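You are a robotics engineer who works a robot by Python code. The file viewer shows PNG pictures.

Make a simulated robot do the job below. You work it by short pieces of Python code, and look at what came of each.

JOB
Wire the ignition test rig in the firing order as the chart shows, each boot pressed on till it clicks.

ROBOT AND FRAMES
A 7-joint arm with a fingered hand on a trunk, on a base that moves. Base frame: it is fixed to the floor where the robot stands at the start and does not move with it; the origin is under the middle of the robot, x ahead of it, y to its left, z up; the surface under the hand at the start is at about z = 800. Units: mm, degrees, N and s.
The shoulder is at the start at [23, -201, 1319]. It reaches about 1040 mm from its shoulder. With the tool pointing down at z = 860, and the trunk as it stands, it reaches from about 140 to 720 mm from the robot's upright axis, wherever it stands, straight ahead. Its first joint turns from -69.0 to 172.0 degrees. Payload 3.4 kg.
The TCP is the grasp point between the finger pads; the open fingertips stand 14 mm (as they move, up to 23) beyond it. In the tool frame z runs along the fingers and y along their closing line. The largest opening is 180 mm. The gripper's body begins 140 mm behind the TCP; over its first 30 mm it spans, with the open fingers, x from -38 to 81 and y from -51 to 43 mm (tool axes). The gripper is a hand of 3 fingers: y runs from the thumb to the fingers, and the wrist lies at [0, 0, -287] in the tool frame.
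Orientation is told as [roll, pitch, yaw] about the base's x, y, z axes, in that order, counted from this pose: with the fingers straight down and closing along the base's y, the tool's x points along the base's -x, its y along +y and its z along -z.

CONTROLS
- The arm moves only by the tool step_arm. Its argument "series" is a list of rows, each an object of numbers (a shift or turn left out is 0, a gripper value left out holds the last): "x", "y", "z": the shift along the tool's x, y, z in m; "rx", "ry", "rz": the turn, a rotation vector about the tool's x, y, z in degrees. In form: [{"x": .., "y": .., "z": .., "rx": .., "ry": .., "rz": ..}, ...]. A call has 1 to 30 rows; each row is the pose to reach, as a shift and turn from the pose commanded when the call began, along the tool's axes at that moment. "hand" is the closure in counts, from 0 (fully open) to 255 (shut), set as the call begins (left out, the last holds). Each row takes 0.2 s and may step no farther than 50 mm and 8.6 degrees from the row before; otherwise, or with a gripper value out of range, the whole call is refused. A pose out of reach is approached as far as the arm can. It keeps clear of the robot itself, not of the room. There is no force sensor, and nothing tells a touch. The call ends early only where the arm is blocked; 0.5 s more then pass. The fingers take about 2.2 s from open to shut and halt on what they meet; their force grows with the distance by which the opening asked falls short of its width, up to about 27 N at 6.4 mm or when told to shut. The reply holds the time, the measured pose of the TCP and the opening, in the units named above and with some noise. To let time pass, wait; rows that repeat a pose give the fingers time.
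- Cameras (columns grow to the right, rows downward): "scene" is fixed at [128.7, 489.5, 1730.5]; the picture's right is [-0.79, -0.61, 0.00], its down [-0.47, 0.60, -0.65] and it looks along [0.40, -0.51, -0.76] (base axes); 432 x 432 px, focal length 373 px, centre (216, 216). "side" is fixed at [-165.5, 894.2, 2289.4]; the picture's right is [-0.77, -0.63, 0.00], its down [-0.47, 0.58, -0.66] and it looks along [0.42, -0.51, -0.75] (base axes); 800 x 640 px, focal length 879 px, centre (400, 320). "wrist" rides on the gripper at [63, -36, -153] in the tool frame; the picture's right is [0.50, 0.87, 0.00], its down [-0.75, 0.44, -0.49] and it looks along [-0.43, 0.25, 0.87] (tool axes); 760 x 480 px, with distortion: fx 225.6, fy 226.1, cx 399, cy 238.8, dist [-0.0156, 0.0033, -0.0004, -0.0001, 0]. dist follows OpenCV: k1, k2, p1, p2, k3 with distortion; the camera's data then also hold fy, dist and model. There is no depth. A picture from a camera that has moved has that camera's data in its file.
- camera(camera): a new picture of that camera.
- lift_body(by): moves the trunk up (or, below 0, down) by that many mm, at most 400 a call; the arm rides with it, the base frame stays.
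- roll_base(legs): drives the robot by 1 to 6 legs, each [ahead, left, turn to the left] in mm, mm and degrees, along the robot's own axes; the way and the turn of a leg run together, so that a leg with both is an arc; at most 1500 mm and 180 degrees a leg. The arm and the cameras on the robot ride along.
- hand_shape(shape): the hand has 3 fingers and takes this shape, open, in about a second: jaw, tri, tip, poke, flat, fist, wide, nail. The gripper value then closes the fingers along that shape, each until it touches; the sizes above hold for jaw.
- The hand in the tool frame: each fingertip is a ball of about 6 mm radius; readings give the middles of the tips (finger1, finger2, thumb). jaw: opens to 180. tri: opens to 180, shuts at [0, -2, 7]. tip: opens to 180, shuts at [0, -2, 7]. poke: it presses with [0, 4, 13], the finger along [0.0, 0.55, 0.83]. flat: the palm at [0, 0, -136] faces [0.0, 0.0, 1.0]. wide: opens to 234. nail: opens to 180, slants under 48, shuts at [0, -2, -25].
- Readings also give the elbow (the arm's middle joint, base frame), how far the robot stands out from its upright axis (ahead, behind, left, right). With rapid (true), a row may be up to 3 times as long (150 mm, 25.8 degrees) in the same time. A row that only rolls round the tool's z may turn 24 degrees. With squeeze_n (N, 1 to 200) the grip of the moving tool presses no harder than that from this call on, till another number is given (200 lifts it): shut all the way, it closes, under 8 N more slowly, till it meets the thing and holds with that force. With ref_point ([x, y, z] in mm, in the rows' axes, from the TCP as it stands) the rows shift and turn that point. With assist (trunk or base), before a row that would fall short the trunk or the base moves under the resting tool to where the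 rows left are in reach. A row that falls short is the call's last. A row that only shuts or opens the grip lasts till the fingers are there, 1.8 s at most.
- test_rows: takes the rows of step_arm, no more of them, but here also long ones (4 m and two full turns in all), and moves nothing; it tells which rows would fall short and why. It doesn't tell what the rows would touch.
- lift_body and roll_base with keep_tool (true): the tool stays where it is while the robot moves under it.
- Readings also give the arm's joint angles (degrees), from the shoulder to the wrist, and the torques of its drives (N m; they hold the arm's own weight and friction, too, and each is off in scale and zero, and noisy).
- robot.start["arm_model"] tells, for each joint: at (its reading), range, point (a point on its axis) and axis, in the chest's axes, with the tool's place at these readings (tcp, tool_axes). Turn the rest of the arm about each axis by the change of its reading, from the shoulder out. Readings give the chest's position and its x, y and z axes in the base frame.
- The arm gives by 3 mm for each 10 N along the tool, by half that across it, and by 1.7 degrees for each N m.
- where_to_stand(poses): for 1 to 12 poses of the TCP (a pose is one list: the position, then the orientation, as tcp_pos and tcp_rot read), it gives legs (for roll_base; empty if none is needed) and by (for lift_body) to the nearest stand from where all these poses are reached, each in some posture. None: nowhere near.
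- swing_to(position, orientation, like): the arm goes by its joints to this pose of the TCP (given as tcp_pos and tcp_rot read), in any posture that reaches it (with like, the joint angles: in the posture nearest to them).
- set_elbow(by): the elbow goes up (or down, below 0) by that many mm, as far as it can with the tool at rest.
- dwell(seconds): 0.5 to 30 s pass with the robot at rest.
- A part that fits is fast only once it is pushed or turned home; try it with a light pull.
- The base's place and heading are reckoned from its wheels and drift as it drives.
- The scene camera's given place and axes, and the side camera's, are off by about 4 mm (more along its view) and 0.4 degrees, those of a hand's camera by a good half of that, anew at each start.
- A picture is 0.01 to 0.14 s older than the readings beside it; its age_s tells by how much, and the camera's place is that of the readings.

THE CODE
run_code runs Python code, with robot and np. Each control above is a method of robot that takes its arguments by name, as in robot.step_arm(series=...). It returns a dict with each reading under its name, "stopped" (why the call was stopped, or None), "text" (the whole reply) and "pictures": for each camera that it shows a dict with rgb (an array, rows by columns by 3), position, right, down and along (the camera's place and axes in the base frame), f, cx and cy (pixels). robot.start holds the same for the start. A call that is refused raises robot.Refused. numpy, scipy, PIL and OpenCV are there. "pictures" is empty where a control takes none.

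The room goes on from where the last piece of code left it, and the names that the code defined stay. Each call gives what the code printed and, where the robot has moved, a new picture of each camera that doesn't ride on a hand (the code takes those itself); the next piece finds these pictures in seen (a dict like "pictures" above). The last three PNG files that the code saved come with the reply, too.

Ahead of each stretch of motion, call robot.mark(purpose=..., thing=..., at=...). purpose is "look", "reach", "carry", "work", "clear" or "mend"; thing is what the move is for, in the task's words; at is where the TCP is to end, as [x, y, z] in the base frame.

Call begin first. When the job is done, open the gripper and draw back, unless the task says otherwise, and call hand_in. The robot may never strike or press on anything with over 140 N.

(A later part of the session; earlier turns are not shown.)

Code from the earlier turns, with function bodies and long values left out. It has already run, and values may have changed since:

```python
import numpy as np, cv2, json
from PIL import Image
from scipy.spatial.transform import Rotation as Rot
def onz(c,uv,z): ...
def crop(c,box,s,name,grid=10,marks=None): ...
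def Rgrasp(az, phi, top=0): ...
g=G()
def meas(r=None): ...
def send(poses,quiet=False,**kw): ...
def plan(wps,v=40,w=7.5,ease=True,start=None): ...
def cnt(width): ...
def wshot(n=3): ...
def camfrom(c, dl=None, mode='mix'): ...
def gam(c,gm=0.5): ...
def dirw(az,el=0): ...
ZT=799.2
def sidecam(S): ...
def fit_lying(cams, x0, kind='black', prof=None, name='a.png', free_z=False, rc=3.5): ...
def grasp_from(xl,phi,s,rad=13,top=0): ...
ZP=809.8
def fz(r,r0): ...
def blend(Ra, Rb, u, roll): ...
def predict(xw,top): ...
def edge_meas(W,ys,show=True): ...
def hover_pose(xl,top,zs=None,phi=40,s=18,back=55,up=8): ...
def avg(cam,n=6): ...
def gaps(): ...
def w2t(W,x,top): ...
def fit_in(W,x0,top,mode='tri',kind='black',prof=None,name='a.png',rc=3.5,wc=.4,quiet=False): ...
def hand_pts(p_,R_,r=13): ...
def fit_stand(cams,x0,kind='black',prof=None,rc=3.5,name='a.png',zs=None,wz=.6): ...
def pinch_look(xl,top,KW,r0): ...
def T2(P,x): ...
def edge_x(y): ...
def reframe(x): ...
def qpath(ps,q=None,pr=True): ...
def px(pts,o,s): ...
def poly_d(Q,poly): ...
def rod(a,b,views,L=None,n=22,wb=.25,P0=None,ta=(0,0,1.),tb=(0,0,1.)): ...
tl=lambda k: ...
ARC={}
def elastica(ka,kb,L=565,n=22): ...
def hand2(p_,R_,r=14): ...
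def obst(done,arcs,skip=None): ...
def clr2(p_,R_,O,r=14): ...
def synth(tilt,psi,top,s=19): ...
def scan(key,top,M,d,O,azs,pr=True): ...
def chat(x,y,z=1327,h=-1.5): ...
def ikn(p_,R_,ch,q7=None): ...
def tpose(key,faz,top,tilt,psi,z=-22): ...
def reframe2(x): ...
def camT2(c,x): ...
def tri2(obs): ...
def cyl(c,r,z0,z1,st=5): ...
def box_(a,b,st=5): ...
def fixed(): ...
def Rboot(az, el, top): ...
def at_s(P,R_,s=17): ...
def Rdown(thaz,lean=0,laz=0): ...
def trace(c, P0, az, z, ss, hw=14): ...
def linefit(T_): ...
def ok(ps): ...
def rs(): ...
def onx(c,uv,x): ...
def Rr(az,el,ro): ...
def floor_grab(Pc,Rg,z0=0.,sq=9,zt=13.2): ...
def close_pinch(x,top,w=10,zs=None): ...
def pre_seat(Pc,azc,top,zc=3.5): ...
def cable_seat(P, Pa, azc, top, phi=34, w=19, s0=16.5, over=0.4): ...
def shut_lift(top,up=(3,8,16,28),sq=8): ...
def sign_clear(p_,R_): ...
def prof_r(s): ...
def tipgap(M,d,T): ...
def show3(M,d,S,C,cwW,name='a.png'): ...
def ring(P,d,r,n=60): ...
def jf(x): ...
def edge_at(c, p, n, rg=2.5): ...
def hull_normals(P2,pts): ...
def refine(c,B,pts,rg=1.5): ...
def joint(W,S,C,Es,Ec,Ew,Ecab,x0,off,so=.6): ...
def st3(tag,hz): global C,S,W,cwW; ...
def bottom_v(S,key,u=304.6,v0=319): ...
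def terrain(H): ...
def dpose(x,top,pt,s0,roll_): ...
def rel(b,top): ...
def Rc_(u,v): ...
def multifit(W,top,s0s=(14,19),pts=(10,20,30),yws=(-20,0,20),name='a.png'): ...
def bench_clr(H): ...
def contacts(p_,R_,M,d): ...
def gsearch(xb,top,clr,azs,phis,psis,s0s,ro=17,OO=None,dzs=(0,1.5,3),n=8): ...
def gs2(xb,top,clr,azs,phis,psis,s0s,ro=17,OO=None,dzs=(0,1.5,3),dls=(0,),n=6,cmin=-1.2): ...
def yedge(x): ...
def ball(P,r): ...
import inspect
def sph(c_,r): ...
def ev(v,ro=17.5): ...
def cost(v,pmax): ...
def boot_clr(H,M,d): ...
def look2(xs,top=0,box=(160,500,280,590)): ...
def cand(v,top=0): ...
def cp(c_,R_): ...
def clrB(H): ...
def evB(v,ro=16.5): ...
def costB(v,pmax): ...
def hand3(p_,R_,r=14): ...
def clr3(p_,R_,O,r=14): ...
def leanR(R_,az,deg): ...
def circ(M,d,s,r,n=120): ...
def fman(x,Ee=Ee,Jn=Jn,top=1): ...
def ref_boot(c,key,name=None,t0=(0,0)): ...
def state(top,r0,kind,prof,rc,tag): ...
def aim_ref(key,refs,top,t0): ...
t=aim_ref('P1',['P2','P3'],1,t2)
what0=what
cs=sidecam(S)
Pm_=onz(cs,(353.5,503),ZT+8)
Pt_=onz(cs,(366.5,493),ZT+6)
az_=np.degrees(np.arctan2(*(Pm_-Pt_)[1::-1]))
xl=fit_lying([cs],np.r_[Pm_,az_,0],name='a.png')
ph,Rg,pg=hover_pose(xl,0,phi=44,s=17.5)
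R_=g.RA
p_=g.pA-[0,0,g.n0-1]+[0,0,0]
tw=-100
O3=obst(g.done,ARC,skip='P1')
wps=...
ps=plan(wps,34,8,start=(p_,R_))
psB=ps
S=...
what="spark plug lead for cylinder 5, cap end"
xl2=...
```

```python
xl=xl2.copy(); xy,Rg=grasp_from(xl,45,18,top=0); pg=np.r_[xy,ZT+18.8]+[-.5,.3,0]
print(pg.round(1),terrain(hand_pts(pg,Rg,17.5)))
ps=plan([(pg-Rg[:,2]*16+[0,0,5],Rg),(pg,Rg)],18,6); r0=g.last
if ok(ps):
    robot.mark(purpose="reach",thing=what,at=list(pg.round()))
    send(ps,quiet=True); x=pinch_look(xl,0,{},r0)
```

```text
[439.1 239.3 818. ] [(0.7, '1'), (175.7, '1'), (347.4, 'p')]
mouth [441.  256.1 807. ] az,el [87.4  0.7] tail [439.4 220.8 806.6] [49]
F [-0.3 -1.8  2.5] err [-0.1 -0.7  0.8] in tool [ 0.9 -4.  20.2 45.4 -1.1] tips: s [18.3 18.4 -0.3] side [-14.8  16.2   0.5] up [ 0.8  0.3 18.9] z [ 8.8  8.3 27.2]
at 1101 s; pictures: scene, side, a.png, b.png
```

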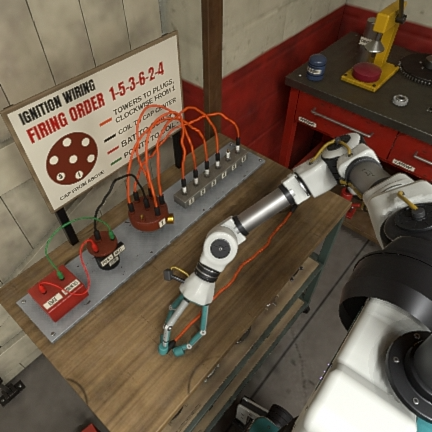

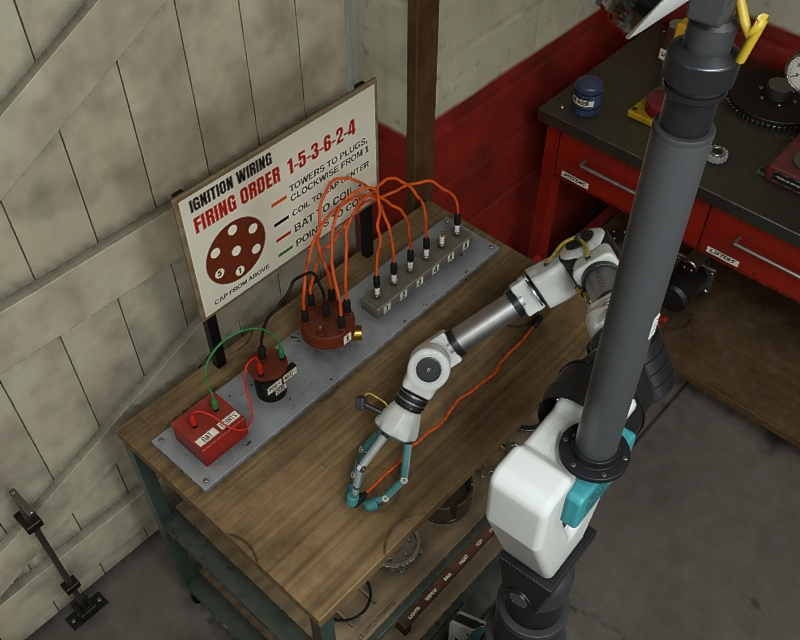

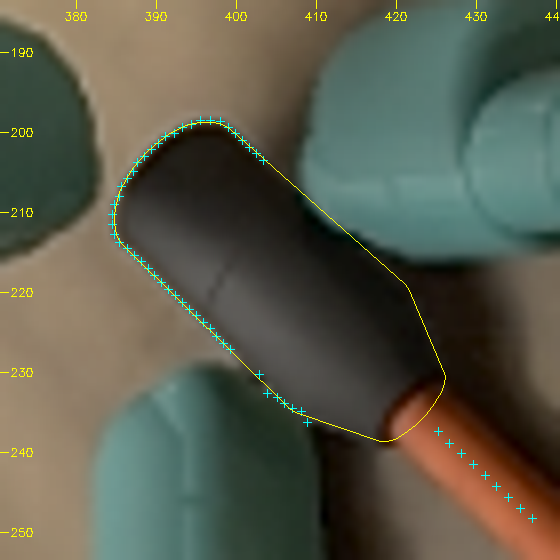

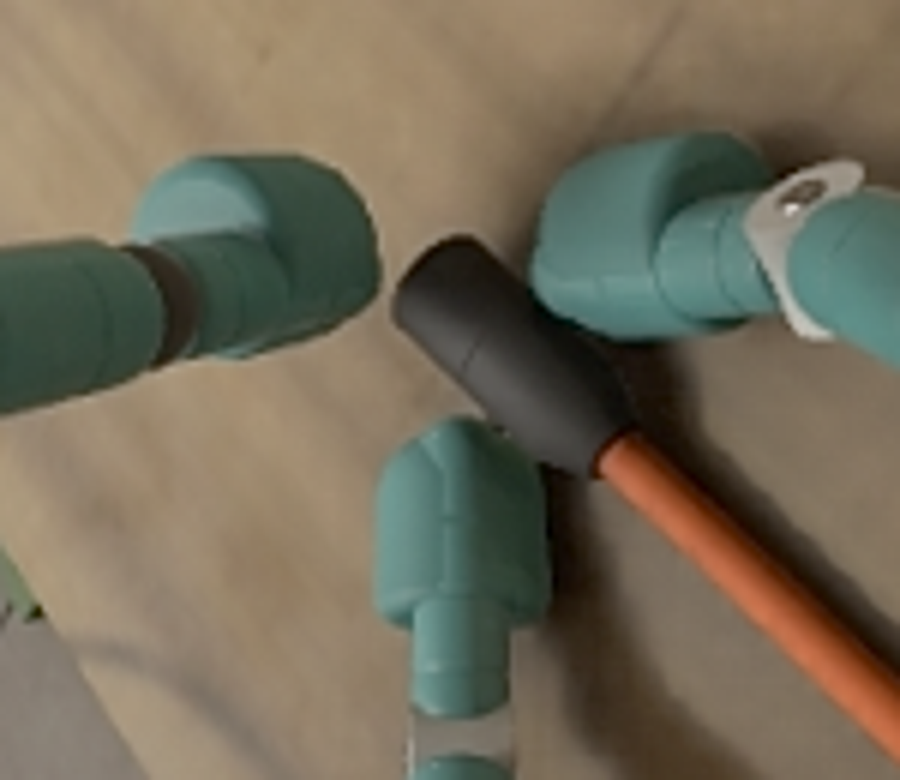

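```python
Rg=g.R; pg=g.p-dirw(x[3])*4.2; r1=g.last
send([(pg+[0,0,.8],Rg),(pg,Rg)],quiet=True)
send([(pg-[0,0,z],Rg) for z in (.3,.7,1.1,1.4,1.6,1.6)],hand=cnt(14),squeeze_n=3.5,quiet=True)
pm,Rm=meas(); print('err',(pm-g.p).round(1),'F',fz(g.last,r0).round(1),'w',g.last['gripper_width'],g.last['fingertips'],'tips z',[round(float((pm+Rm@np.array(t))[2]-ZT),1) for t in g.last['fingertips']])
W=wshot(2); g.top=0; g.Wp=W; fit_in(W,predict(x,0),0,'pinch',name='a.png'); print(gaps()); rel(g.bx,0)
```

```text
err [ 0.2 -0.8  0.5] F [-0.   0.4 -0.5] w 20.0 [[12.7, 6.9, 6.6], [-11.9, 6.0, 6.1], [-0.5, -13.1, 5.8]] tips z [8.2, 9.1, 22.9]
mouth [-0.05 -9.35 20.48] pitch,yaw [47.2 -1.1] n 34 6 rms 0.18 s [21.6 20.8  7.2] dist [12.4 12.2 13.3] under [ 5. -2.]
[177.  87.  96.]
s [21.6 20.8  7.2] up [-0.6 -0.1 13.3] side [-12.4  12.2   0.9]
at 1103 s; pictures: scene, side, a.png
```

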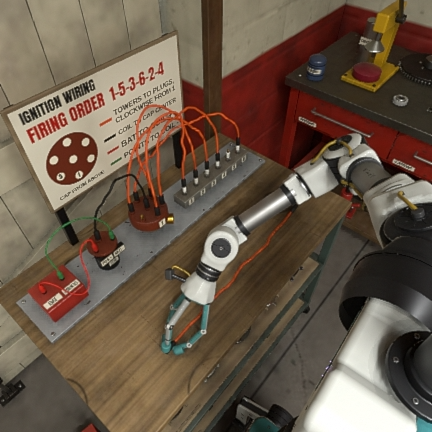

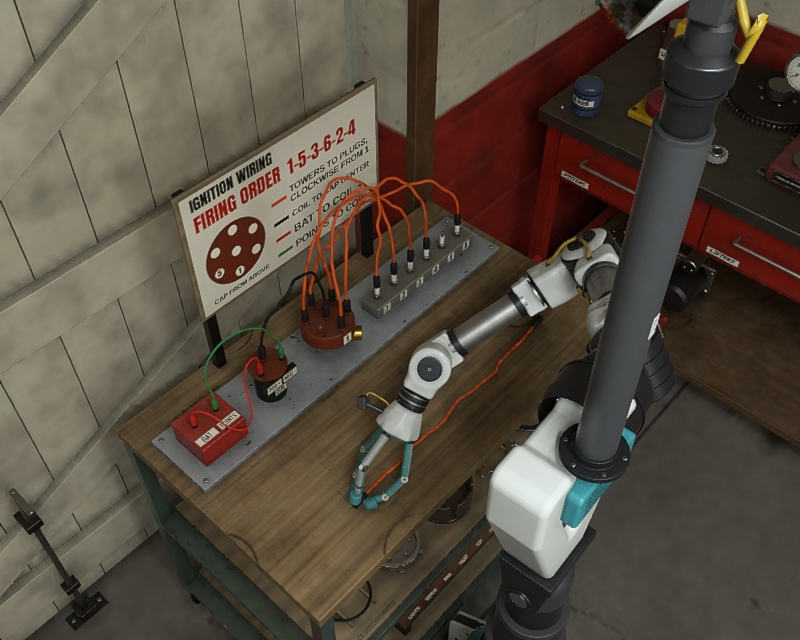

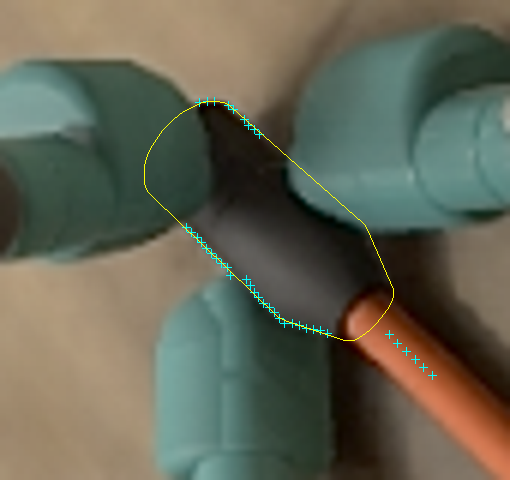

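```python
yS=72.; azB=7.; ex=float(edge_x(yS)); print(ex)
P0_=g.p+g.R@(g.M-g.d*17); zb=ZP+7.95
Rb=lambda az:Rboot(az,0,0)
Pend=np.array([ex-5.5,yS,zb+3.])
wps=[at_s([505,222,P0_[2]+2.5],Rb(66)),at_s([566,165,P0_[2]+4],Rb(38)),at_s([598,100,zb+1],Rb(15)),at_s(Pend+[-14,0,.5],Rb(azB+1)),at_s(Pend,Rb(azB))]
ps=plan(wps,30,7.5); print(len(ps)); q=qpath(ps,pr=True)
print([[t[0] for t in terrain(hand_pts(p1,R_,14))[:2]] for p1,R_ in ps]); print([round(float((p1+R_@g.M)[0]-edge_x((p1+R_@g.M)[1]))) for p1,R_ in ps],[round(float((p1+R_@g.M)[2]-zb)) for p1,R_ in ps])
if ok(ps) and q[:,7].max()<1:
    robot.mark(purpose="carry",thing=what,at=list(ps[-1][0].round()))
    send(ps,quiet=True); W=wshot(3); g.We=W; fit_in(W,g.bx,0,'pinch',name='a.png'); print(gaps(),g.last['gripper_width'],g.last['fingertips']); rel(g.bx,0)
    de=edge_meas(W,np.arange(yS-70,yS+70,4)); P=(W['tp']+W['cp'])/2+W['tR']@g.M; print('mouth',P.round(1),'over edge',P[0]-edge_x(P[1]),de,'dir',(W['tR']@g.d).round(2),'err',(W['tp']-W['cp']).round(1))
    crop(gam(W,.7),(330,130,520,320),5,'b.png',grid=0)
```

```text
656.1369747124477
14
[[  58   54 -100  104  -76   27  -61    0]
 [  62   54 -100  105  -98   23  -28    0]
 [  55   54  -88  109 -123   29    3    0]
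 [  48   54  -78  112 -139   37   24    0]
 [  43   54  -71  115 -151   47   41    0]
 [  41   53  -67  115 -156   56   53    0]
 [  43   50  -65  110 -156   58   54    0]] [  43   50  -65  108 -156   58   54    0]
[[0.9, 169.6], [1.9, 156.9], [2.7, 145.2], [3.2, 131.6], [3.5, 117.8], [3.8, 104.4], [4.2, 91.9], [5.1, 79.5], [7.4, 69.0], [10.0, 58.3], [12.0, 43.5], [13.7, 23.8], [13.7, 11.6], [13.4, 6.2]]
[-224, -198, -175, -153, -133, -113, -96, -81, -68, -56, -38, -11, 4, 11] [-9, -8, -8, -7, -7, -7, -6, -5, -3, 0, 2, 3, 3, 3]
mouth [-1.92 -9.31 21.95] pitch,yaw [46.7 -5.7] n 21 6 rms 0.15 s [23.4 20.9  8.4] dist [12.2 12.2 14.4] under [ -2. -10.]
[192.  87.  81.] 19.9 [[12.4, 5.8, 5.7], [-11.9, 6.0, 6.1], [-0.5, -13.1, 5.8]]
s [23.4 20.9  8.4] up [ 2.7 -0.2 14.3] side [-11.8  12.2   0.9]
edge 7 [-4.2 -4.2 -4.2]
mouth [667.9  75.8 819.2] over edge 11.334540758377443 -4.25 dir [ 0.98  0.2  -0.01] err [-0.8 -0.5 -1. ]
at 1107 s; pictures: scene, side, a.png, b.png
```

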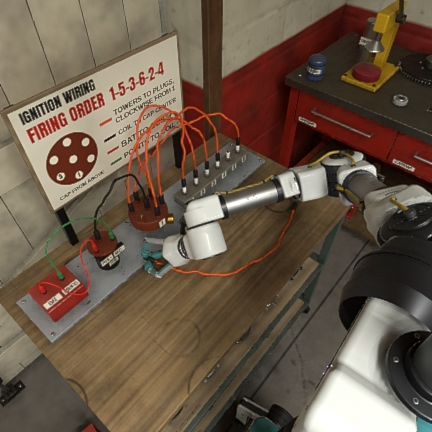

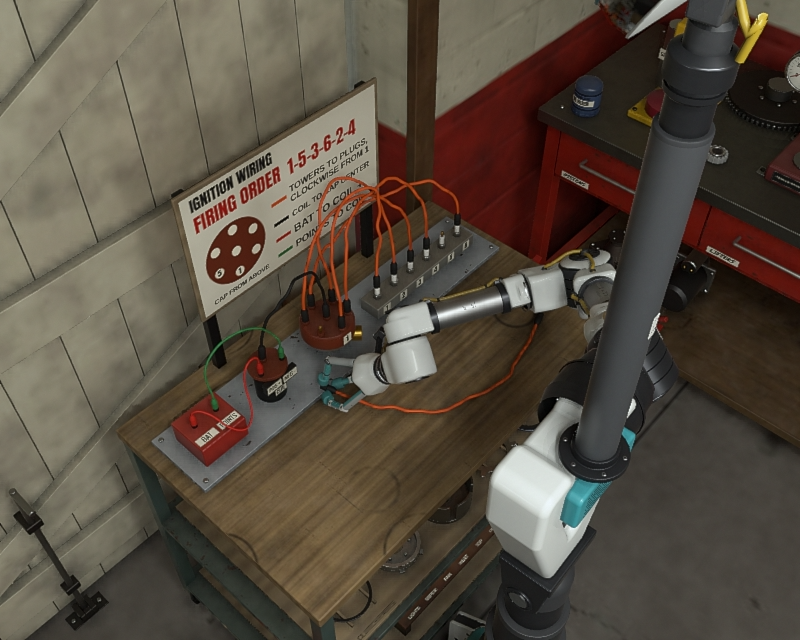

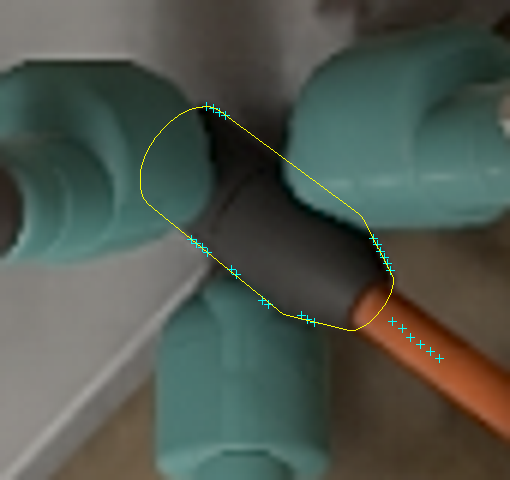

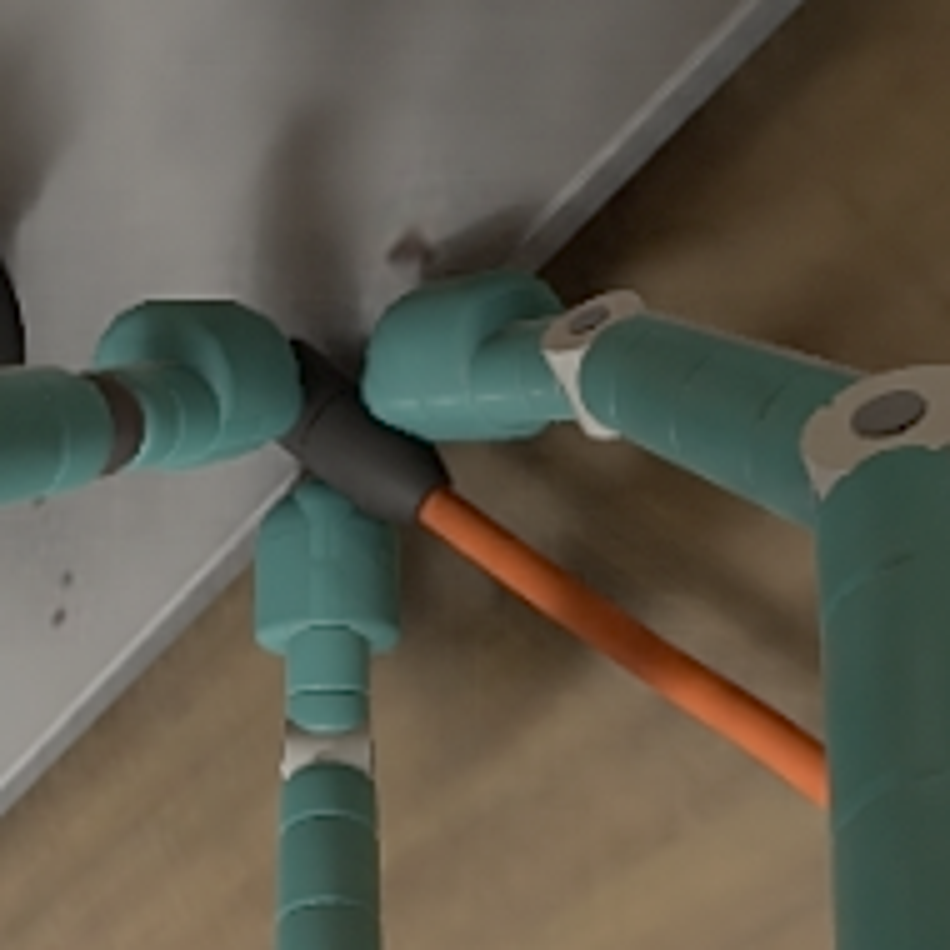

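```python
c=camfrom(W); px=lambda a,b:(330+a/5-.5,130+b/5-.5)
for nm,pts,z in (('top',[(742,3),(640,110),(540,217),(280,482),(120,665),(3,790)],ZP),('bottom',[(803,0),(660,150),(548,265),(240,568),(110,710),(5,815)],ZT)):
    Pp=np.array([onz(c,px(*u),z) for u in pts]); print(nm,(Pp[:,0]-edge_x(Pp[:,1])).round(1),Pp[:,1].round())
pmix=(W['tp']+W['cp'])/2; tp=pmix+np.array(g.last['fingertips'])@W['tR'].T; print((tp[:,0]-edge_x(tp[:,1])).round(1),(tp[:,2]-ZP).round(1))
```

```text
top [ 2.7  2.6  2.2  2.9  0.5 -0.2] [ -7.  11.  30.  93. 147. 195.]
bottom [ 1.6  0.9  0.7  1.7 -0.1 -0. ] [-13.  13.  36. 117. 166. 212.]
[ -7.3 -12.5   3.5] [11.3 10.3 23.8]
at 1107 s; pictures: none, as the robot has not moved
```

```python
R0_=g.R.copy(); lo0=np.array([0,7.2,7.]); Pl=g.p+g.R@lo0; R1=Rgrasp(5,40,0); r0=g.last
robot.mark(purpose="reach",thing=what,at=list((g.p+[1.5,0,-8]).round()))
P1_=Pl+[1.4,0,-2.6]
send([(Pl+[1.2,0,-.8]-R0_@lo0,R0_),(P1_-R0_@lo0,R0_)],quiet=True); print('F',fz(g.last,r0).round(1))
P2_=P1_+[0,0,-6.2]
send([(P1_+(P2_-P1_)*a-blend(R0_,R1,u,0)@lo0,blend(R0_,R1,u,0)) for a,u in ((.15,.1),(.4,.35),(.65,.65),(.85,.9),(1,1),(1,1))],hand=cnt(20),quiet=True)
W=wshot(3); g.Ws=W; pm,Rm=meas(); print('seat F',fz(g.last,r0).round(1),'err',(pm-g.p).round(1),'w',g.last['gripper_width'],g.last['fingertips'])
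fit_in(W,predict(np.r_[P+[1.4,0,0]-[0,0,P[2]-zb],11,0],0),0,'pinch',name='a.png'); print('boot z',(pm+Rm@(g.M-g.d*17))[2]-ZP,'dir',(Rm@g.d).round(2),'gaps',gaps()); rel(g.bx,0)
print(((pm+np.array(g.last['fingertips'])@Rm.T)[:,2]-ZP).round(1)); crop(gam(W,.7),(330,130,520,320),5,'b.png',grid=0)
```

```text
F [-1.8 -0.1  3.2]
seat F [-0.  -0.5  4.8] err [ 1.1 -0.   4.6] w 21.6 [[13.4, 4.2, 6.1], [-12.5, 6.5, 6.2], [0.2, -15.6, 6.9]]
mouth [ -2.25 -10.31  20.44] pitch,yaw [39.8 -6.8] n 25 6 rms 0.2 s [22.  20.3  7.3] dist [13.3 13.3 12.8] under [17.  8.]
boot z 9.997641166479184 dir [ 0.98  0.21 -0.05] gaps [155. 114.  91.]
s [22.  20.3  7.3] up [-0.7 -5.  12.8] side [-13.3  12.3  -0.3]
[ 8.2  6.4 22.3]
at 1110 s; pictures: scene, side, a.png, b.png
```

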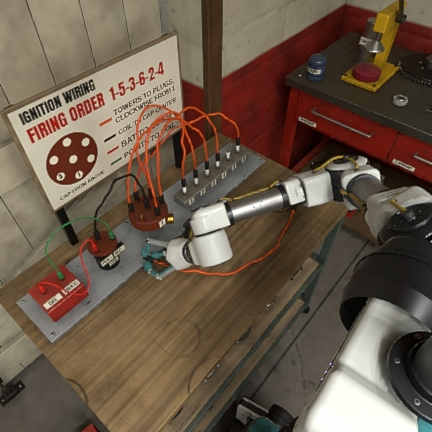

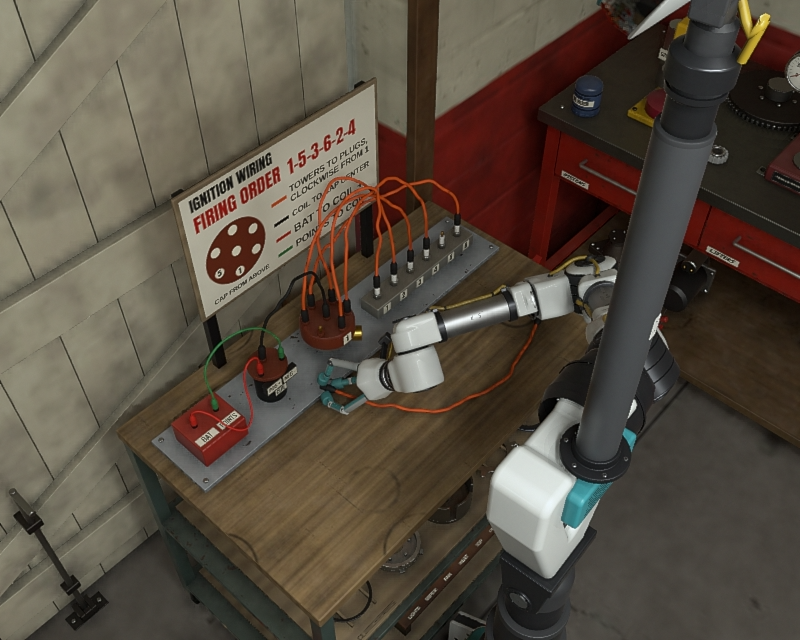

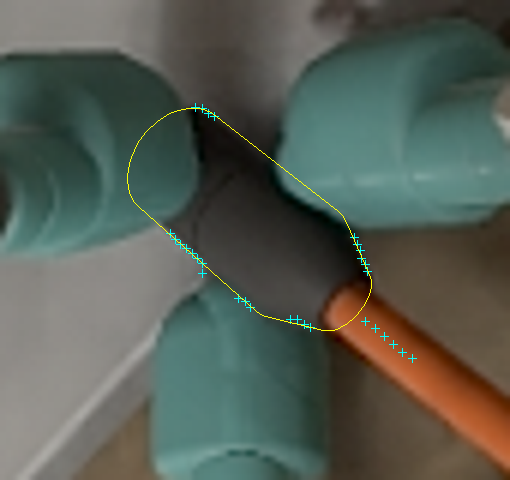

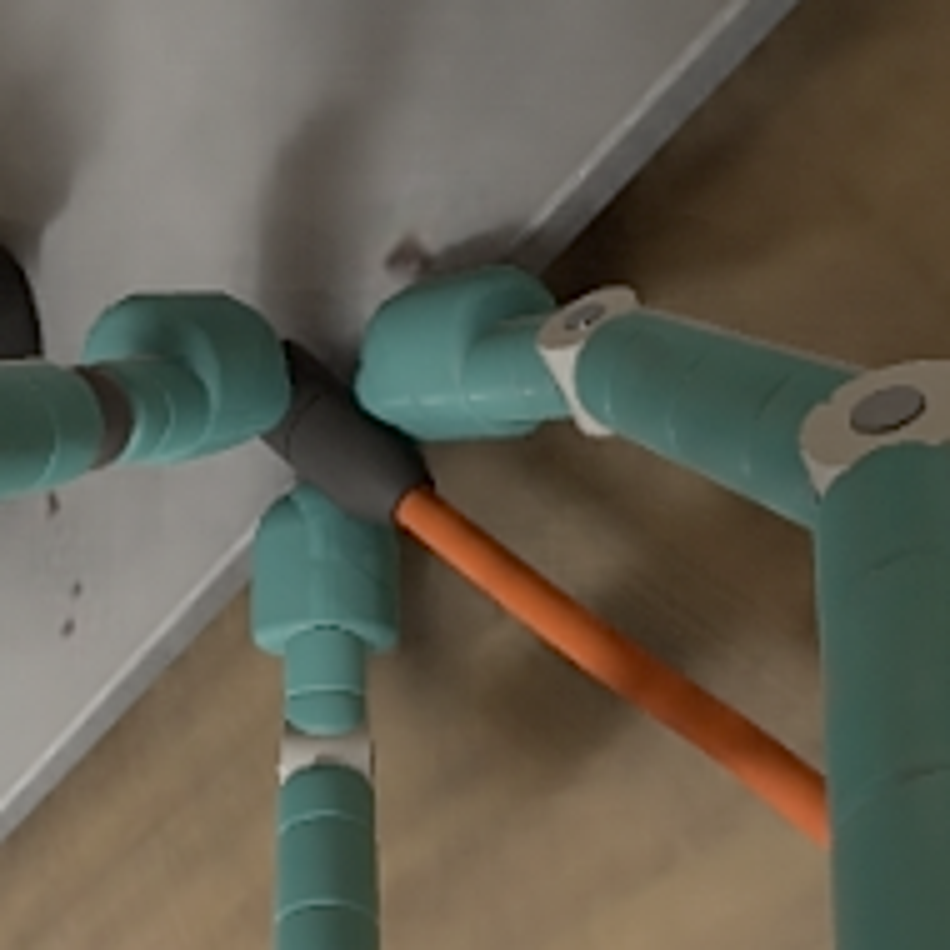

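```python
Ra=g.R.copy(); t0=np.array([0,-15.3,7.]); t1=np.array([0,-17.,7.]); Pt=g.p+Ra@t0; R1=Rgrasp(-1,34.5,0); Pt1=Pt+[-1.4,0,1.8]
ps=[(Pt+(Pt1-Pt)*u-blend(Ra,R1,u,0)@(t0+(t1-t0)*u),blend(Ra,R1,u,0)) for u in (.3,.6,.85,1,1)]
if ok(ps):
    robot.mark(purpose="reach",thing=what,at=list(ps[-1][0].round()))
    send(ps,hand=cnt(23.2),quiet=True)
    W=wshot(3); g.Ws=W; pm,Rm=meas(); print('seat F',fz(g.last,r0).round(1),'err',(pm-g.p).round(1),'w',g.last['gripper_width'],g.last['fingertips'])
    c=camfrom(W); x=fit_stand([c],np.r_[P[0]+1,P[1],zb+.5,10,0],wz=.3,zs=ZP+.5,name='a.png'); b=w2t(W,x,0); print(b.round(1)); rel(b,0)
    print(((pm+np.array(g.last['fingertips'])@Rm.T)[:,2]-ZP).round(1)); crop(gam(W,.7),(330,130,520,320),5,'b.png',grid=0)
```

```text
would fall short: row 2, 3, 4, 5 (row 2: joint 5 at its end (1 is at the shoulder); short by 1.0 mm and 5.0 degrees; another posture of the arm reaches the last pose; with assist the robot looks for a place from which the rows are in reach)
at 1110 s; pictures: scene, side
```

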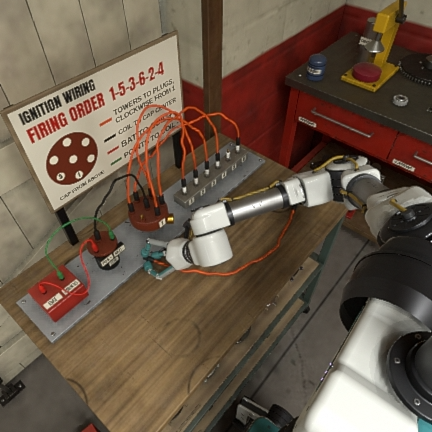

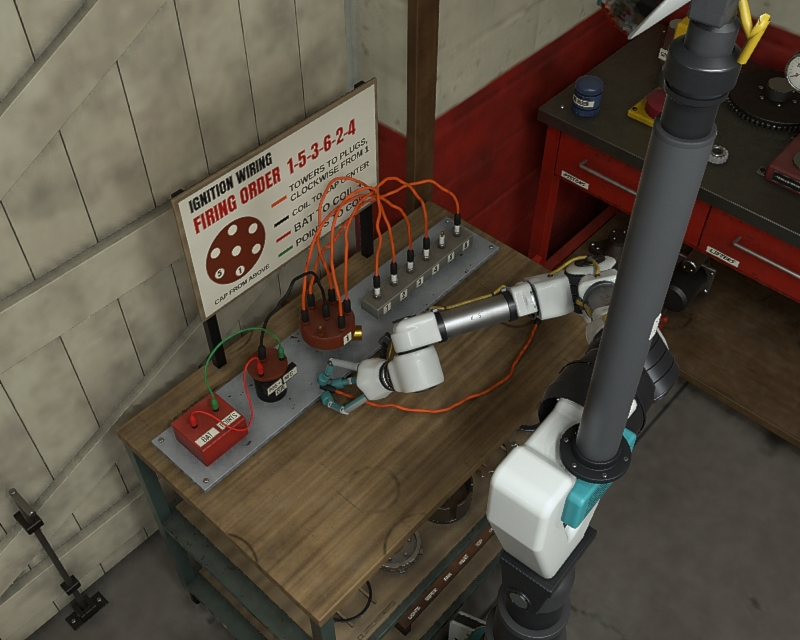

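```python
print(g.last['joint angles'],g.last['elbow']); am=robot.start['arm_model']; print(am if not isinstance(am,dict) else {k:(v if k!='joints' else [j['range'] for j in v]) for k,v in am.items()})
pm,Rm=meas(); print(np.degrees(np.arctan2(Rm[1,2],Rm[0,2])),np.degrees(np.arcsin(-Rm[2,2])),np.degrees(Rot.from_matrix(g.R.T@Rm).as_rotvec()).round(1))
tp=pm+np.array(g.last['fingertips'])@Rm.T; print((tp[:,0]-edge_x(tp[:,1])).round(1))
c=camfrom(g.Ws,mode='meas')
for nm,pts,z in (('top',[(742,3),(640,110),(540,213),(3,808)],ZP+1.5),('bottom',[(798,0),(548,265),(240,580),(5,832)],ZT+1.5)):
    Pp=np.array([onz(c,px(*u),z) for u in pts]); print(nm,(Pp[:,0]-edge_x(Pp[:,1])).round(1),Pp[:,1].round())
for az,ph_ in ((5,40),(5,38),(5,36),(8,36),(3,41)):
    R1=Rgrasp(az,ph_,0); print(az,ph_,ok([(g.p+[-2,0,-1],R1)]))
```

```text
[44.4, 50.5, -69.9, 110.1, -164.0, 55.5, 62.8] [240.6, -232.2, 1122.5]
{'at': [-27.27, 132.36, 24.4, 122.3, -62.02, 63.43, 134.92], 'range': [[-66.0, 170.0], [-23.0, 147.0], [-147.0, 147.0], [2.0, 144.0], [-164.0, 164.0], [-115.0, 115.0], [-172.0, 172.0]], 'point': [[17.3, -119.9, 1.1], [17.3, -194.8, 1.5], [52.8, -279.8, 71.1], [166.1, -469.2, 228.8], [263.3, -413.0, 192.1], [370.6, -214.3, 83.8], [371.3, -214.8, 28.8]], 'axis': [[0.0, -1.0, 0.0046], [-0.8898, 0.0022, 0.4563], [0.3074, -0.7361, 0.603], [-0.0605, 0.6173, 0.7844], [0.6384, 0.628, -0.445], [-0.706, 0.7081, -0.0135], [0.0113, -0.0077, -0.9999]], 'slides': [False, False, False, False, False, False, False], 'tcp': [373.9, -216.6, -203.4], 'tool_axes': [[-0.9999, 0.0001, -0.0113], [0.0002, 1.0, -0.0077], [0.0113, -0.0077, -0.9999]]}
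5.217375893270203 42.39968126021089 [-2.4 -0.2 -0.4]
[ -3.6 -10.4   7.4]
top [1.2 1.5 2.1 0.3] [ -6.  11.  29. 198.]
bottom [1.6 1.3 2.5 1.7] [-11.  36. 117. 216.]
5 40 True
5 38 True
would fall short: row 1 (row 1: joint 5 at its end (1 is at the shoulder); short by 2.0 mm and 4.0 degrees; another posture of the arm reaches the last pose; with assist the robot looks for a place from which the rows are in reach)
5 36 False
8 36 True
3 41 True
at 1110 s; pictures: scene, side
```

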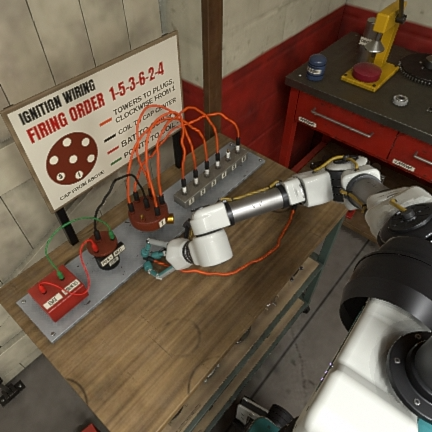

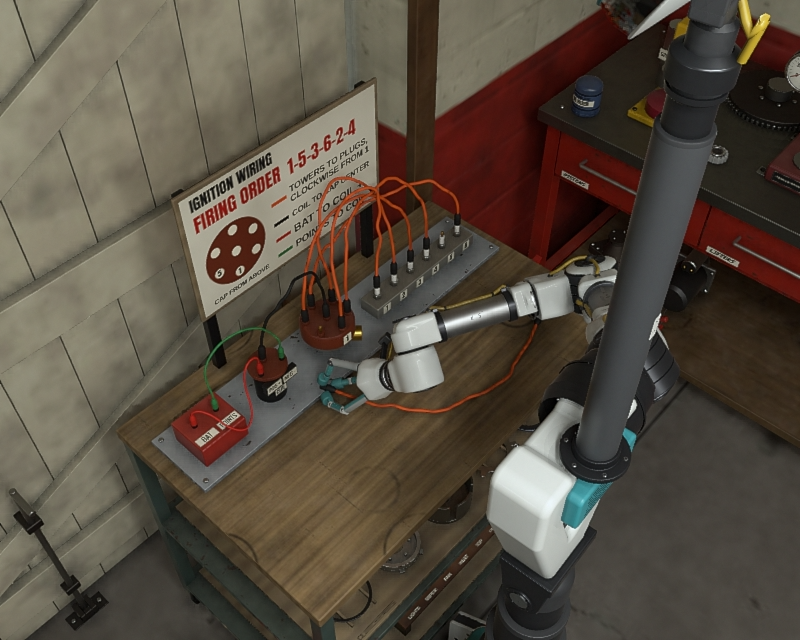

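```python
Ra=g.R.copy(); ca=g.p+Ra[:,2]*7; R1=Rgrasp(5,38.8,0); cb=ca+[-3,0,-1.3]
ps=[cp(ca+(cb-ca)*u,blend(Ra,R1,u,0)) for u in (.3,.7,1,1)]
if ok(ps):
    robot.mark(purpose="reach",thing=what,at=list(ps[-1][0].round()))
    send(ps,hand=cnt(25),quiet=True)
    W=wshot(3); g.Ws=W; pm,Rm=meas(); print('seat F',fz(g.last,r0).round(1),'err',(pm-g.p).round(1),'w',g.last['gripper_width'],g.last['fingertips'])
    c=camfrom(W,mode='meas'); x=fit_stand([c],np.r_[P[0]+1,P[1],zb+1.5,12,0],wz=.3,zs=ZP+1.5,name='a.png'); b=predict(x,0); print(b.round(1)); rel(b,0)
    tp=pm+np.array(g.last['fingertips'])@Rm.T; print((tp[:,2]-ZP).round(1),(tp[:,0]-edge_x(tp[:,1])).round(1)); crop(gam(W,.7),(330,130,520,320),5,'b.png',grid=0)
```

```text
seat F [ 6.  -1.9 -0.4] err [3.  0.6 4.1] w 25.2 [[12.5, 5.0, 6.1], [-15.5, 6.3, 6.5], [-0.3, -16.9, 5.8]]
mouth [657.2  72.4 819.3] az,el [28.3 -2. ] tail [626.1  55.7 820.5] [8]
[  0.9  -3.8  10.3  39.5 -22.5]
s [12.6  2.4 -4.9] up [ -1.8 -10.8  12.6] side [-8.2 16.3  3.2]
[ 5.7  4.5 22.3] [ -5.4 -12.    6. ]
at 1112 s; pictures: scene, side, a.png, b.png
```

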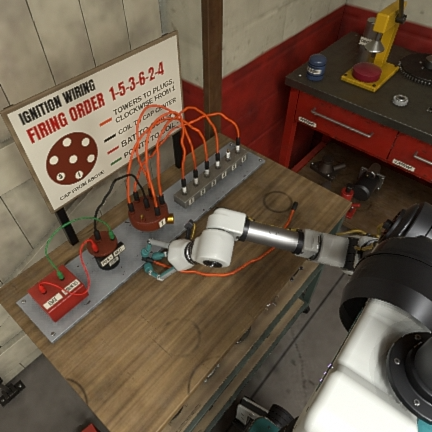

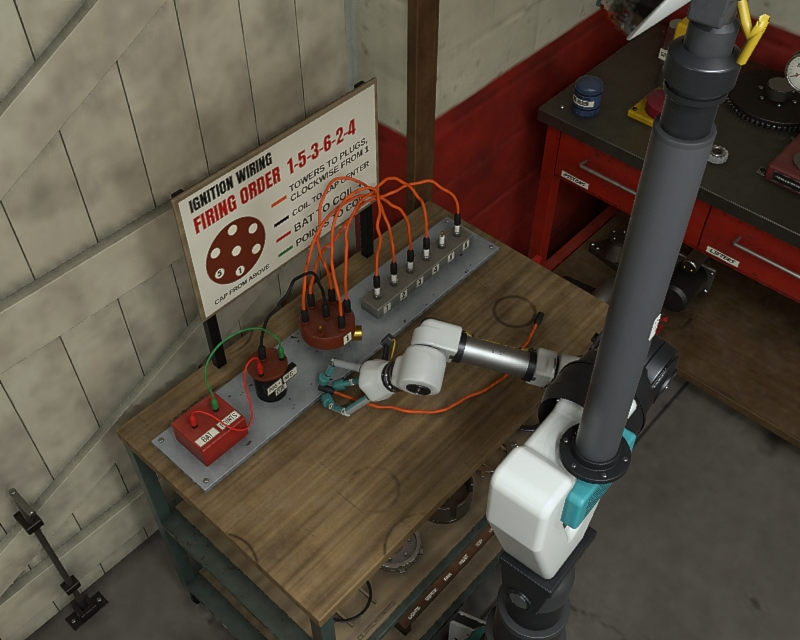

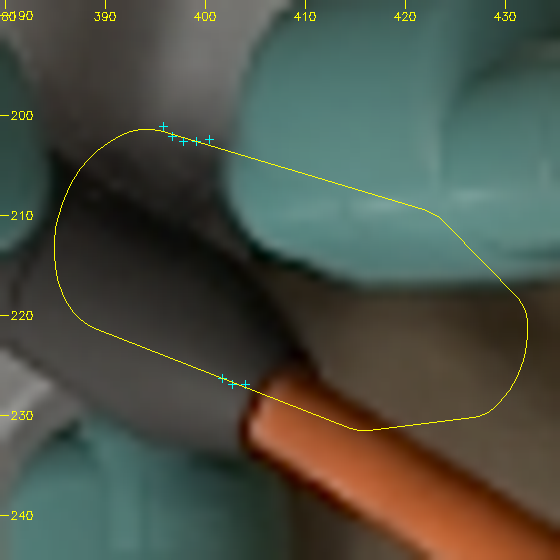

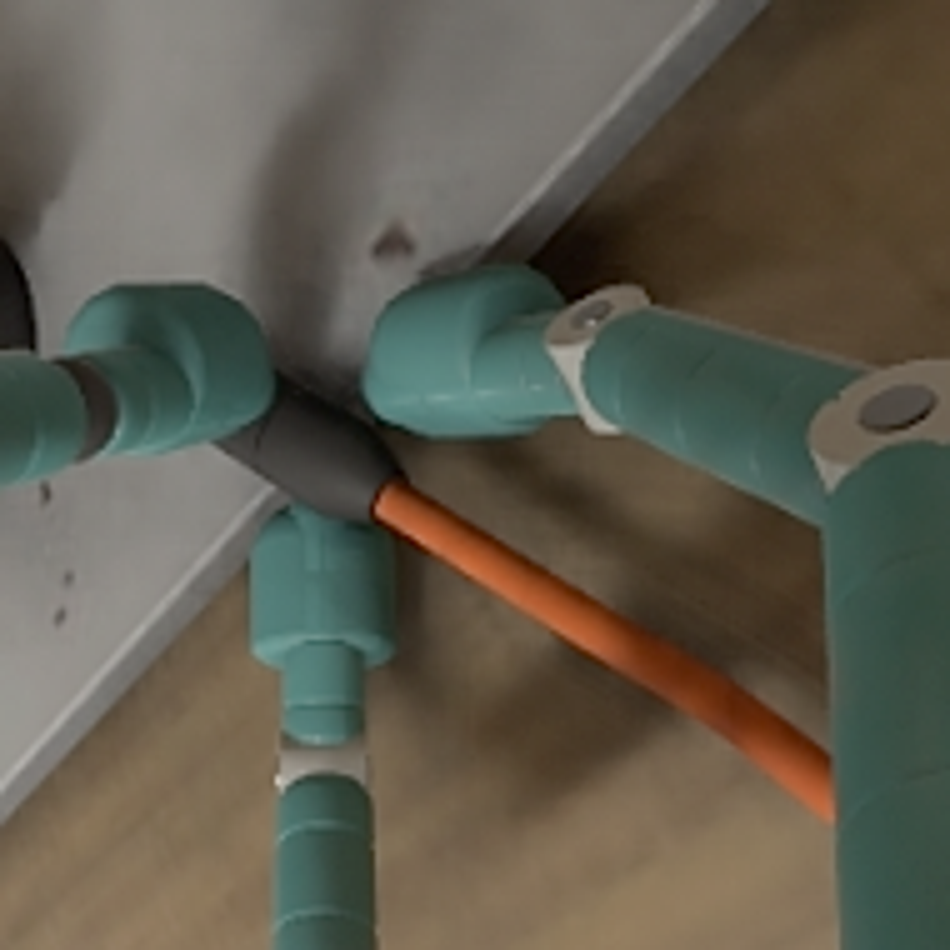

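```python
print(g.last['joint angles'],g.last['elbow'],g.last['joint torques'],np.degrees(Rot.from_matrix(g.R.T@Rm).as_rotvec()).round(1))
Pt_=onz(c,(407.5,229.3),zb+1.5); print(Pt_)
for az in (15,22):
    x=fit_stand([c],np.r_[Pt_+dirw(az)*35.3,az,0],wz=.5,zs=ZP+1.5,name='a.png'); b=predict(x,0); print(b.round(1),x[0]-edge_x(x[1])); rel(b,0)
for nm,pts,z in (('top',[(704,3),(600,113),(490,235),(3,795)],ZP+1.5),('bottom',[(772,0),(530,262),(245,560),(3,825)],ZT+1.5)):
    Pp=np.array([onz(c,px(*u),z) for u in pts]); print(nm,(Pp[:,0]-edge_x(Pp[:,1])).round(1),Pp[:,1].round())
```

```text
[9.3, 33.4, -23.2, 110.2, -164.0, 57.5, 25.1] [129.0, -149.2, 985.5] [10.02, 8.9, 5.81, 6.31, 0.71, 0.01, 0.03] [-2.9 -0.7 -0.4]
[636.76492409  71.37722948 819.25      ]
mouth [671.6  83.3 819.2] az,el [18.3  2.6] tail [638.1  72.3 817.6] [15]
[ -8.5 -14.1  21.9  44.4 -12.5] 14.18747857575272
s [28.6 23.1 11.1] up [ 0.6 -6.2 14.2] side [-15.4  11.3  -3.1]
mouth [671.2  83.2 819.3] az,el [19.1  0.7] tail [637.8  71.7 818.8] [14]
[ -8.4 -13.8  21.6  42.3 -13.3] 13.751118910113178
s [28.2 22.3 11.1] up [-0.4 -7.2 13.8] side [-15.2  11.4  -2.9]
top [3.2 3.7 3.7 0.2] [ -3.  15.  36. 196.]
bottom [2.5 1.9 2.6 1.2] [ -8.  38. 114. 216.]
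at 1112 s; pictures: a.png
```

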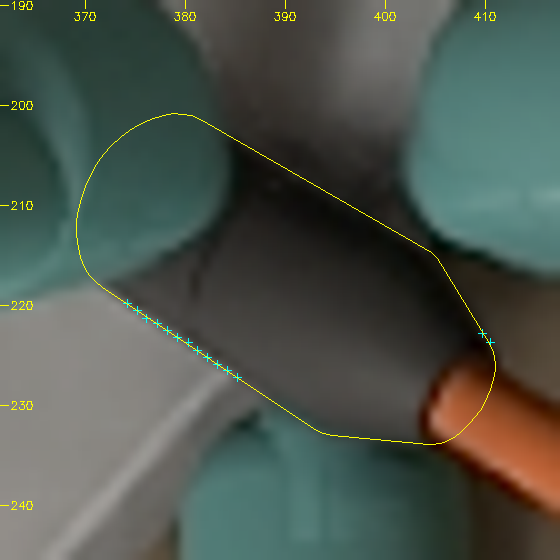

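```python
g.bx=b.copy(); robot.mark(purpose="reach",thing=what,at=list(g.p.round()))
send([(g.p,g.R)]*5,hand=255,squeeze_n=3.2,quiet=True)
W=wshot(3); pm,Rm=meas(); print('err',(pm-g.p).round(1),'w',g.last['gripper_width'],g.last['fingertips'],g.last['joint angles'])
multifit(W,0,(17,21),(28,40),(-14,-4)); print(gaps(),(Rm@g.d).round(2)); rel(g.bx,0)
crop(gam(W,.7),(330,130,520,320),5,'b.png',grid=0)
```

```text
err [1.  0.4 1.7] w 17.4 [[5.2, 0.6, 5.6], [-13.5, 7.6, 6.5], [-0.5, -15.8, 7.0]] [9.2, 33.4, -23.2, 110.2, -164.2, 57.7, 25.1]
[(7, [-13.5, -17.0, 20.4, 40.5, -16.4]), (3, [-10.9, -17.6, 19.1, 47.5, -12.0]), (3, [-11.2, -13.0, 13.2, 49.1, -17.2])]
mouth [-13.89 -17.07  20.43] pitch,yaw [ 40.4 -17. ] n 27 5 rms 0.12 s [27.3 25.5 14.5] dist [12.2 12.3 12.3] under [37. 34.]
[109. 194.  57.] [ 0.92  0.38 -0.03]
s [27.3 25.5 14.5] up [ -0.9 -11.3   9.8] side [-12.2   4.8  -7.4]
at 1113 s; pictures: scene, side, a.png, b.png
```

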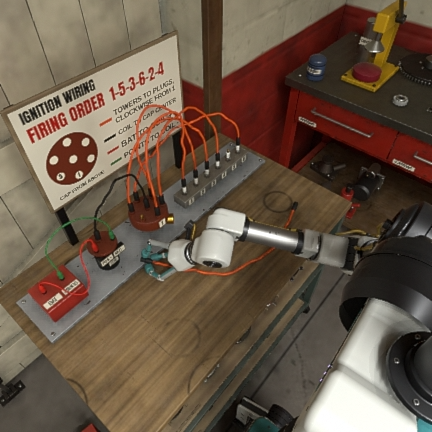

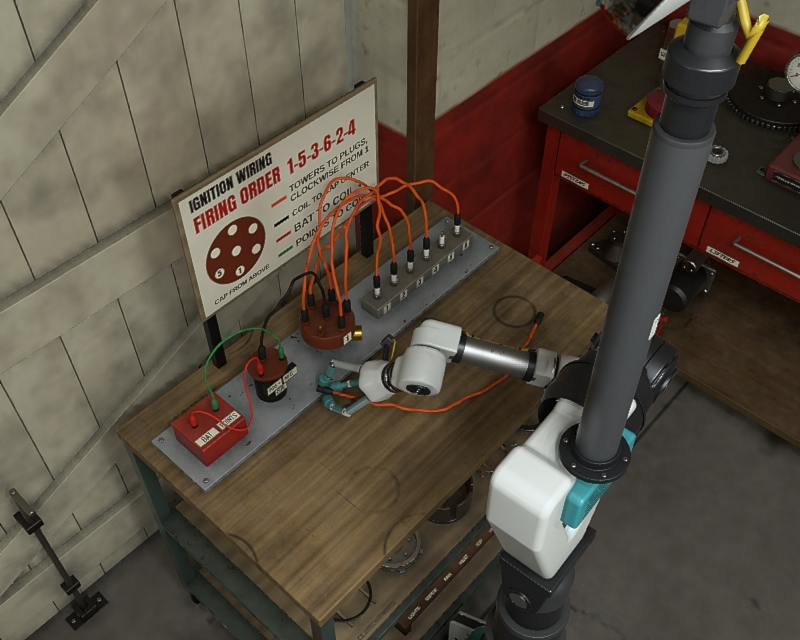

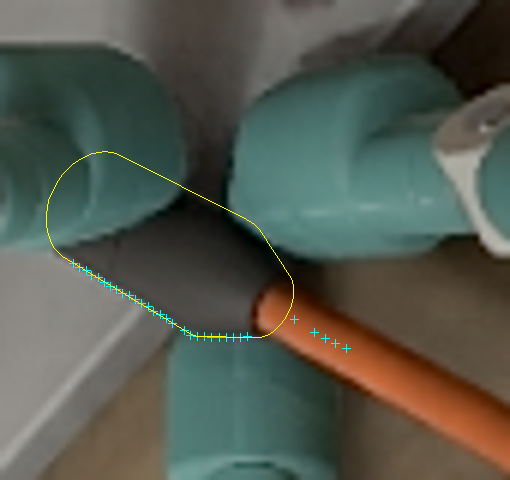

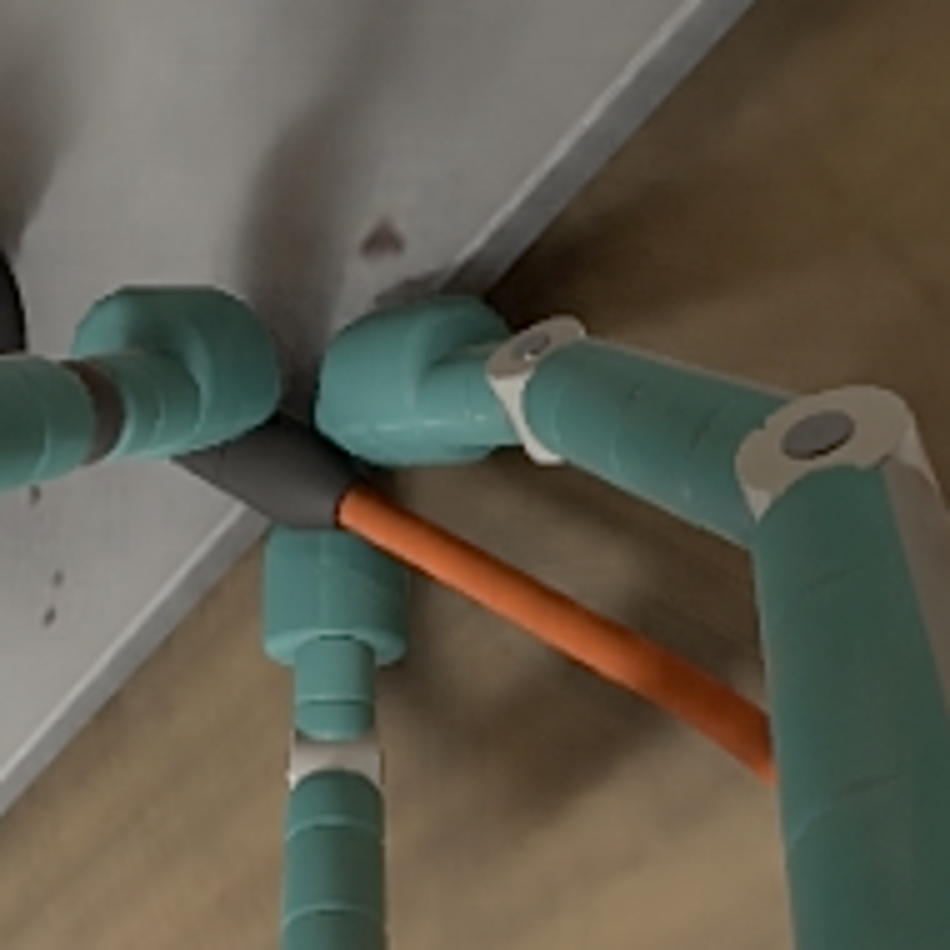

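```python
Mw=pm+Rm@g.M; dw=Rm@g.d; print(Mw.round(1),Mw[0]-edge_x(Mw[1]))
tp=pm+np.array(g.last['fingertips'])@Rm.T; nl=dirw(22+90); print('left',((tp-Mw)@nl).round(1),'up',(tp[:,2]-Mw[2]).round(1))
Ra=g.R.copy(); ca=g.p+Ra[:,2]*7; R1=Rgrasp(13,39.5,0); cb=ca+dirw(108)*7+[0,0,4.5]
ps=[cp(ca+(cb-ca)*u,blend(Ra,R1,u,0)) for u in (.2,.55,.85,1,1)]
if ok(ps):
    robot.mark(purpose="mend",thing=what,at=list(ps[-1][0].round()))
    send(ps,hand=cnt(28),squeeze_n=8,quiet=True)
    W=wshot(3); g.Ws=W; pm,Rm=meas(); print('err',(pm-g.p).round(1),'w',g.last['gripper_width'],g.last['fingertips'],g.last['joint angles'])
    c=camfrom(W); crop(gam(W,.7),(330,130,520,320),5,'b.png',grid=20)
    x=fit_stand([c],np.r_[Mw,22,4],wz=.3,zs=ZP+2,name='a.png'); b=w2t(W,x,0); print(b.round(1),x[0]-edge_x(x[1])); rel(b,0)
```

```text
[670.   88.5 820. ] 11.995601288658804
left [-11.9   7.2  -9.8] up [-3.3 -9.1  8. ]
err [ 2.1 -1.2  2.5] w 26.7 [[17.2, 8.9, 6.8], [-17.7, 10.1, 6.9], [-0.2, -20.0, 6.6]] [11.4, 38.5, -25.5, 107.8, -153.0, 52.1, 17.4]
mouth [667.8  84.6 819.6] az,el [18.6 17.6] tail [635.9  73.9 808.9] [14]
[ -1.4 -13.4  22.9  59.9  -4.7] 10.193663689804794
s [28.7 26.9  2.5] up [ 5.  -0.6 17.4] side [-15.7  18.7   1.5]
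at 1114 s; pictures: scene, side, b.png, a.png
```

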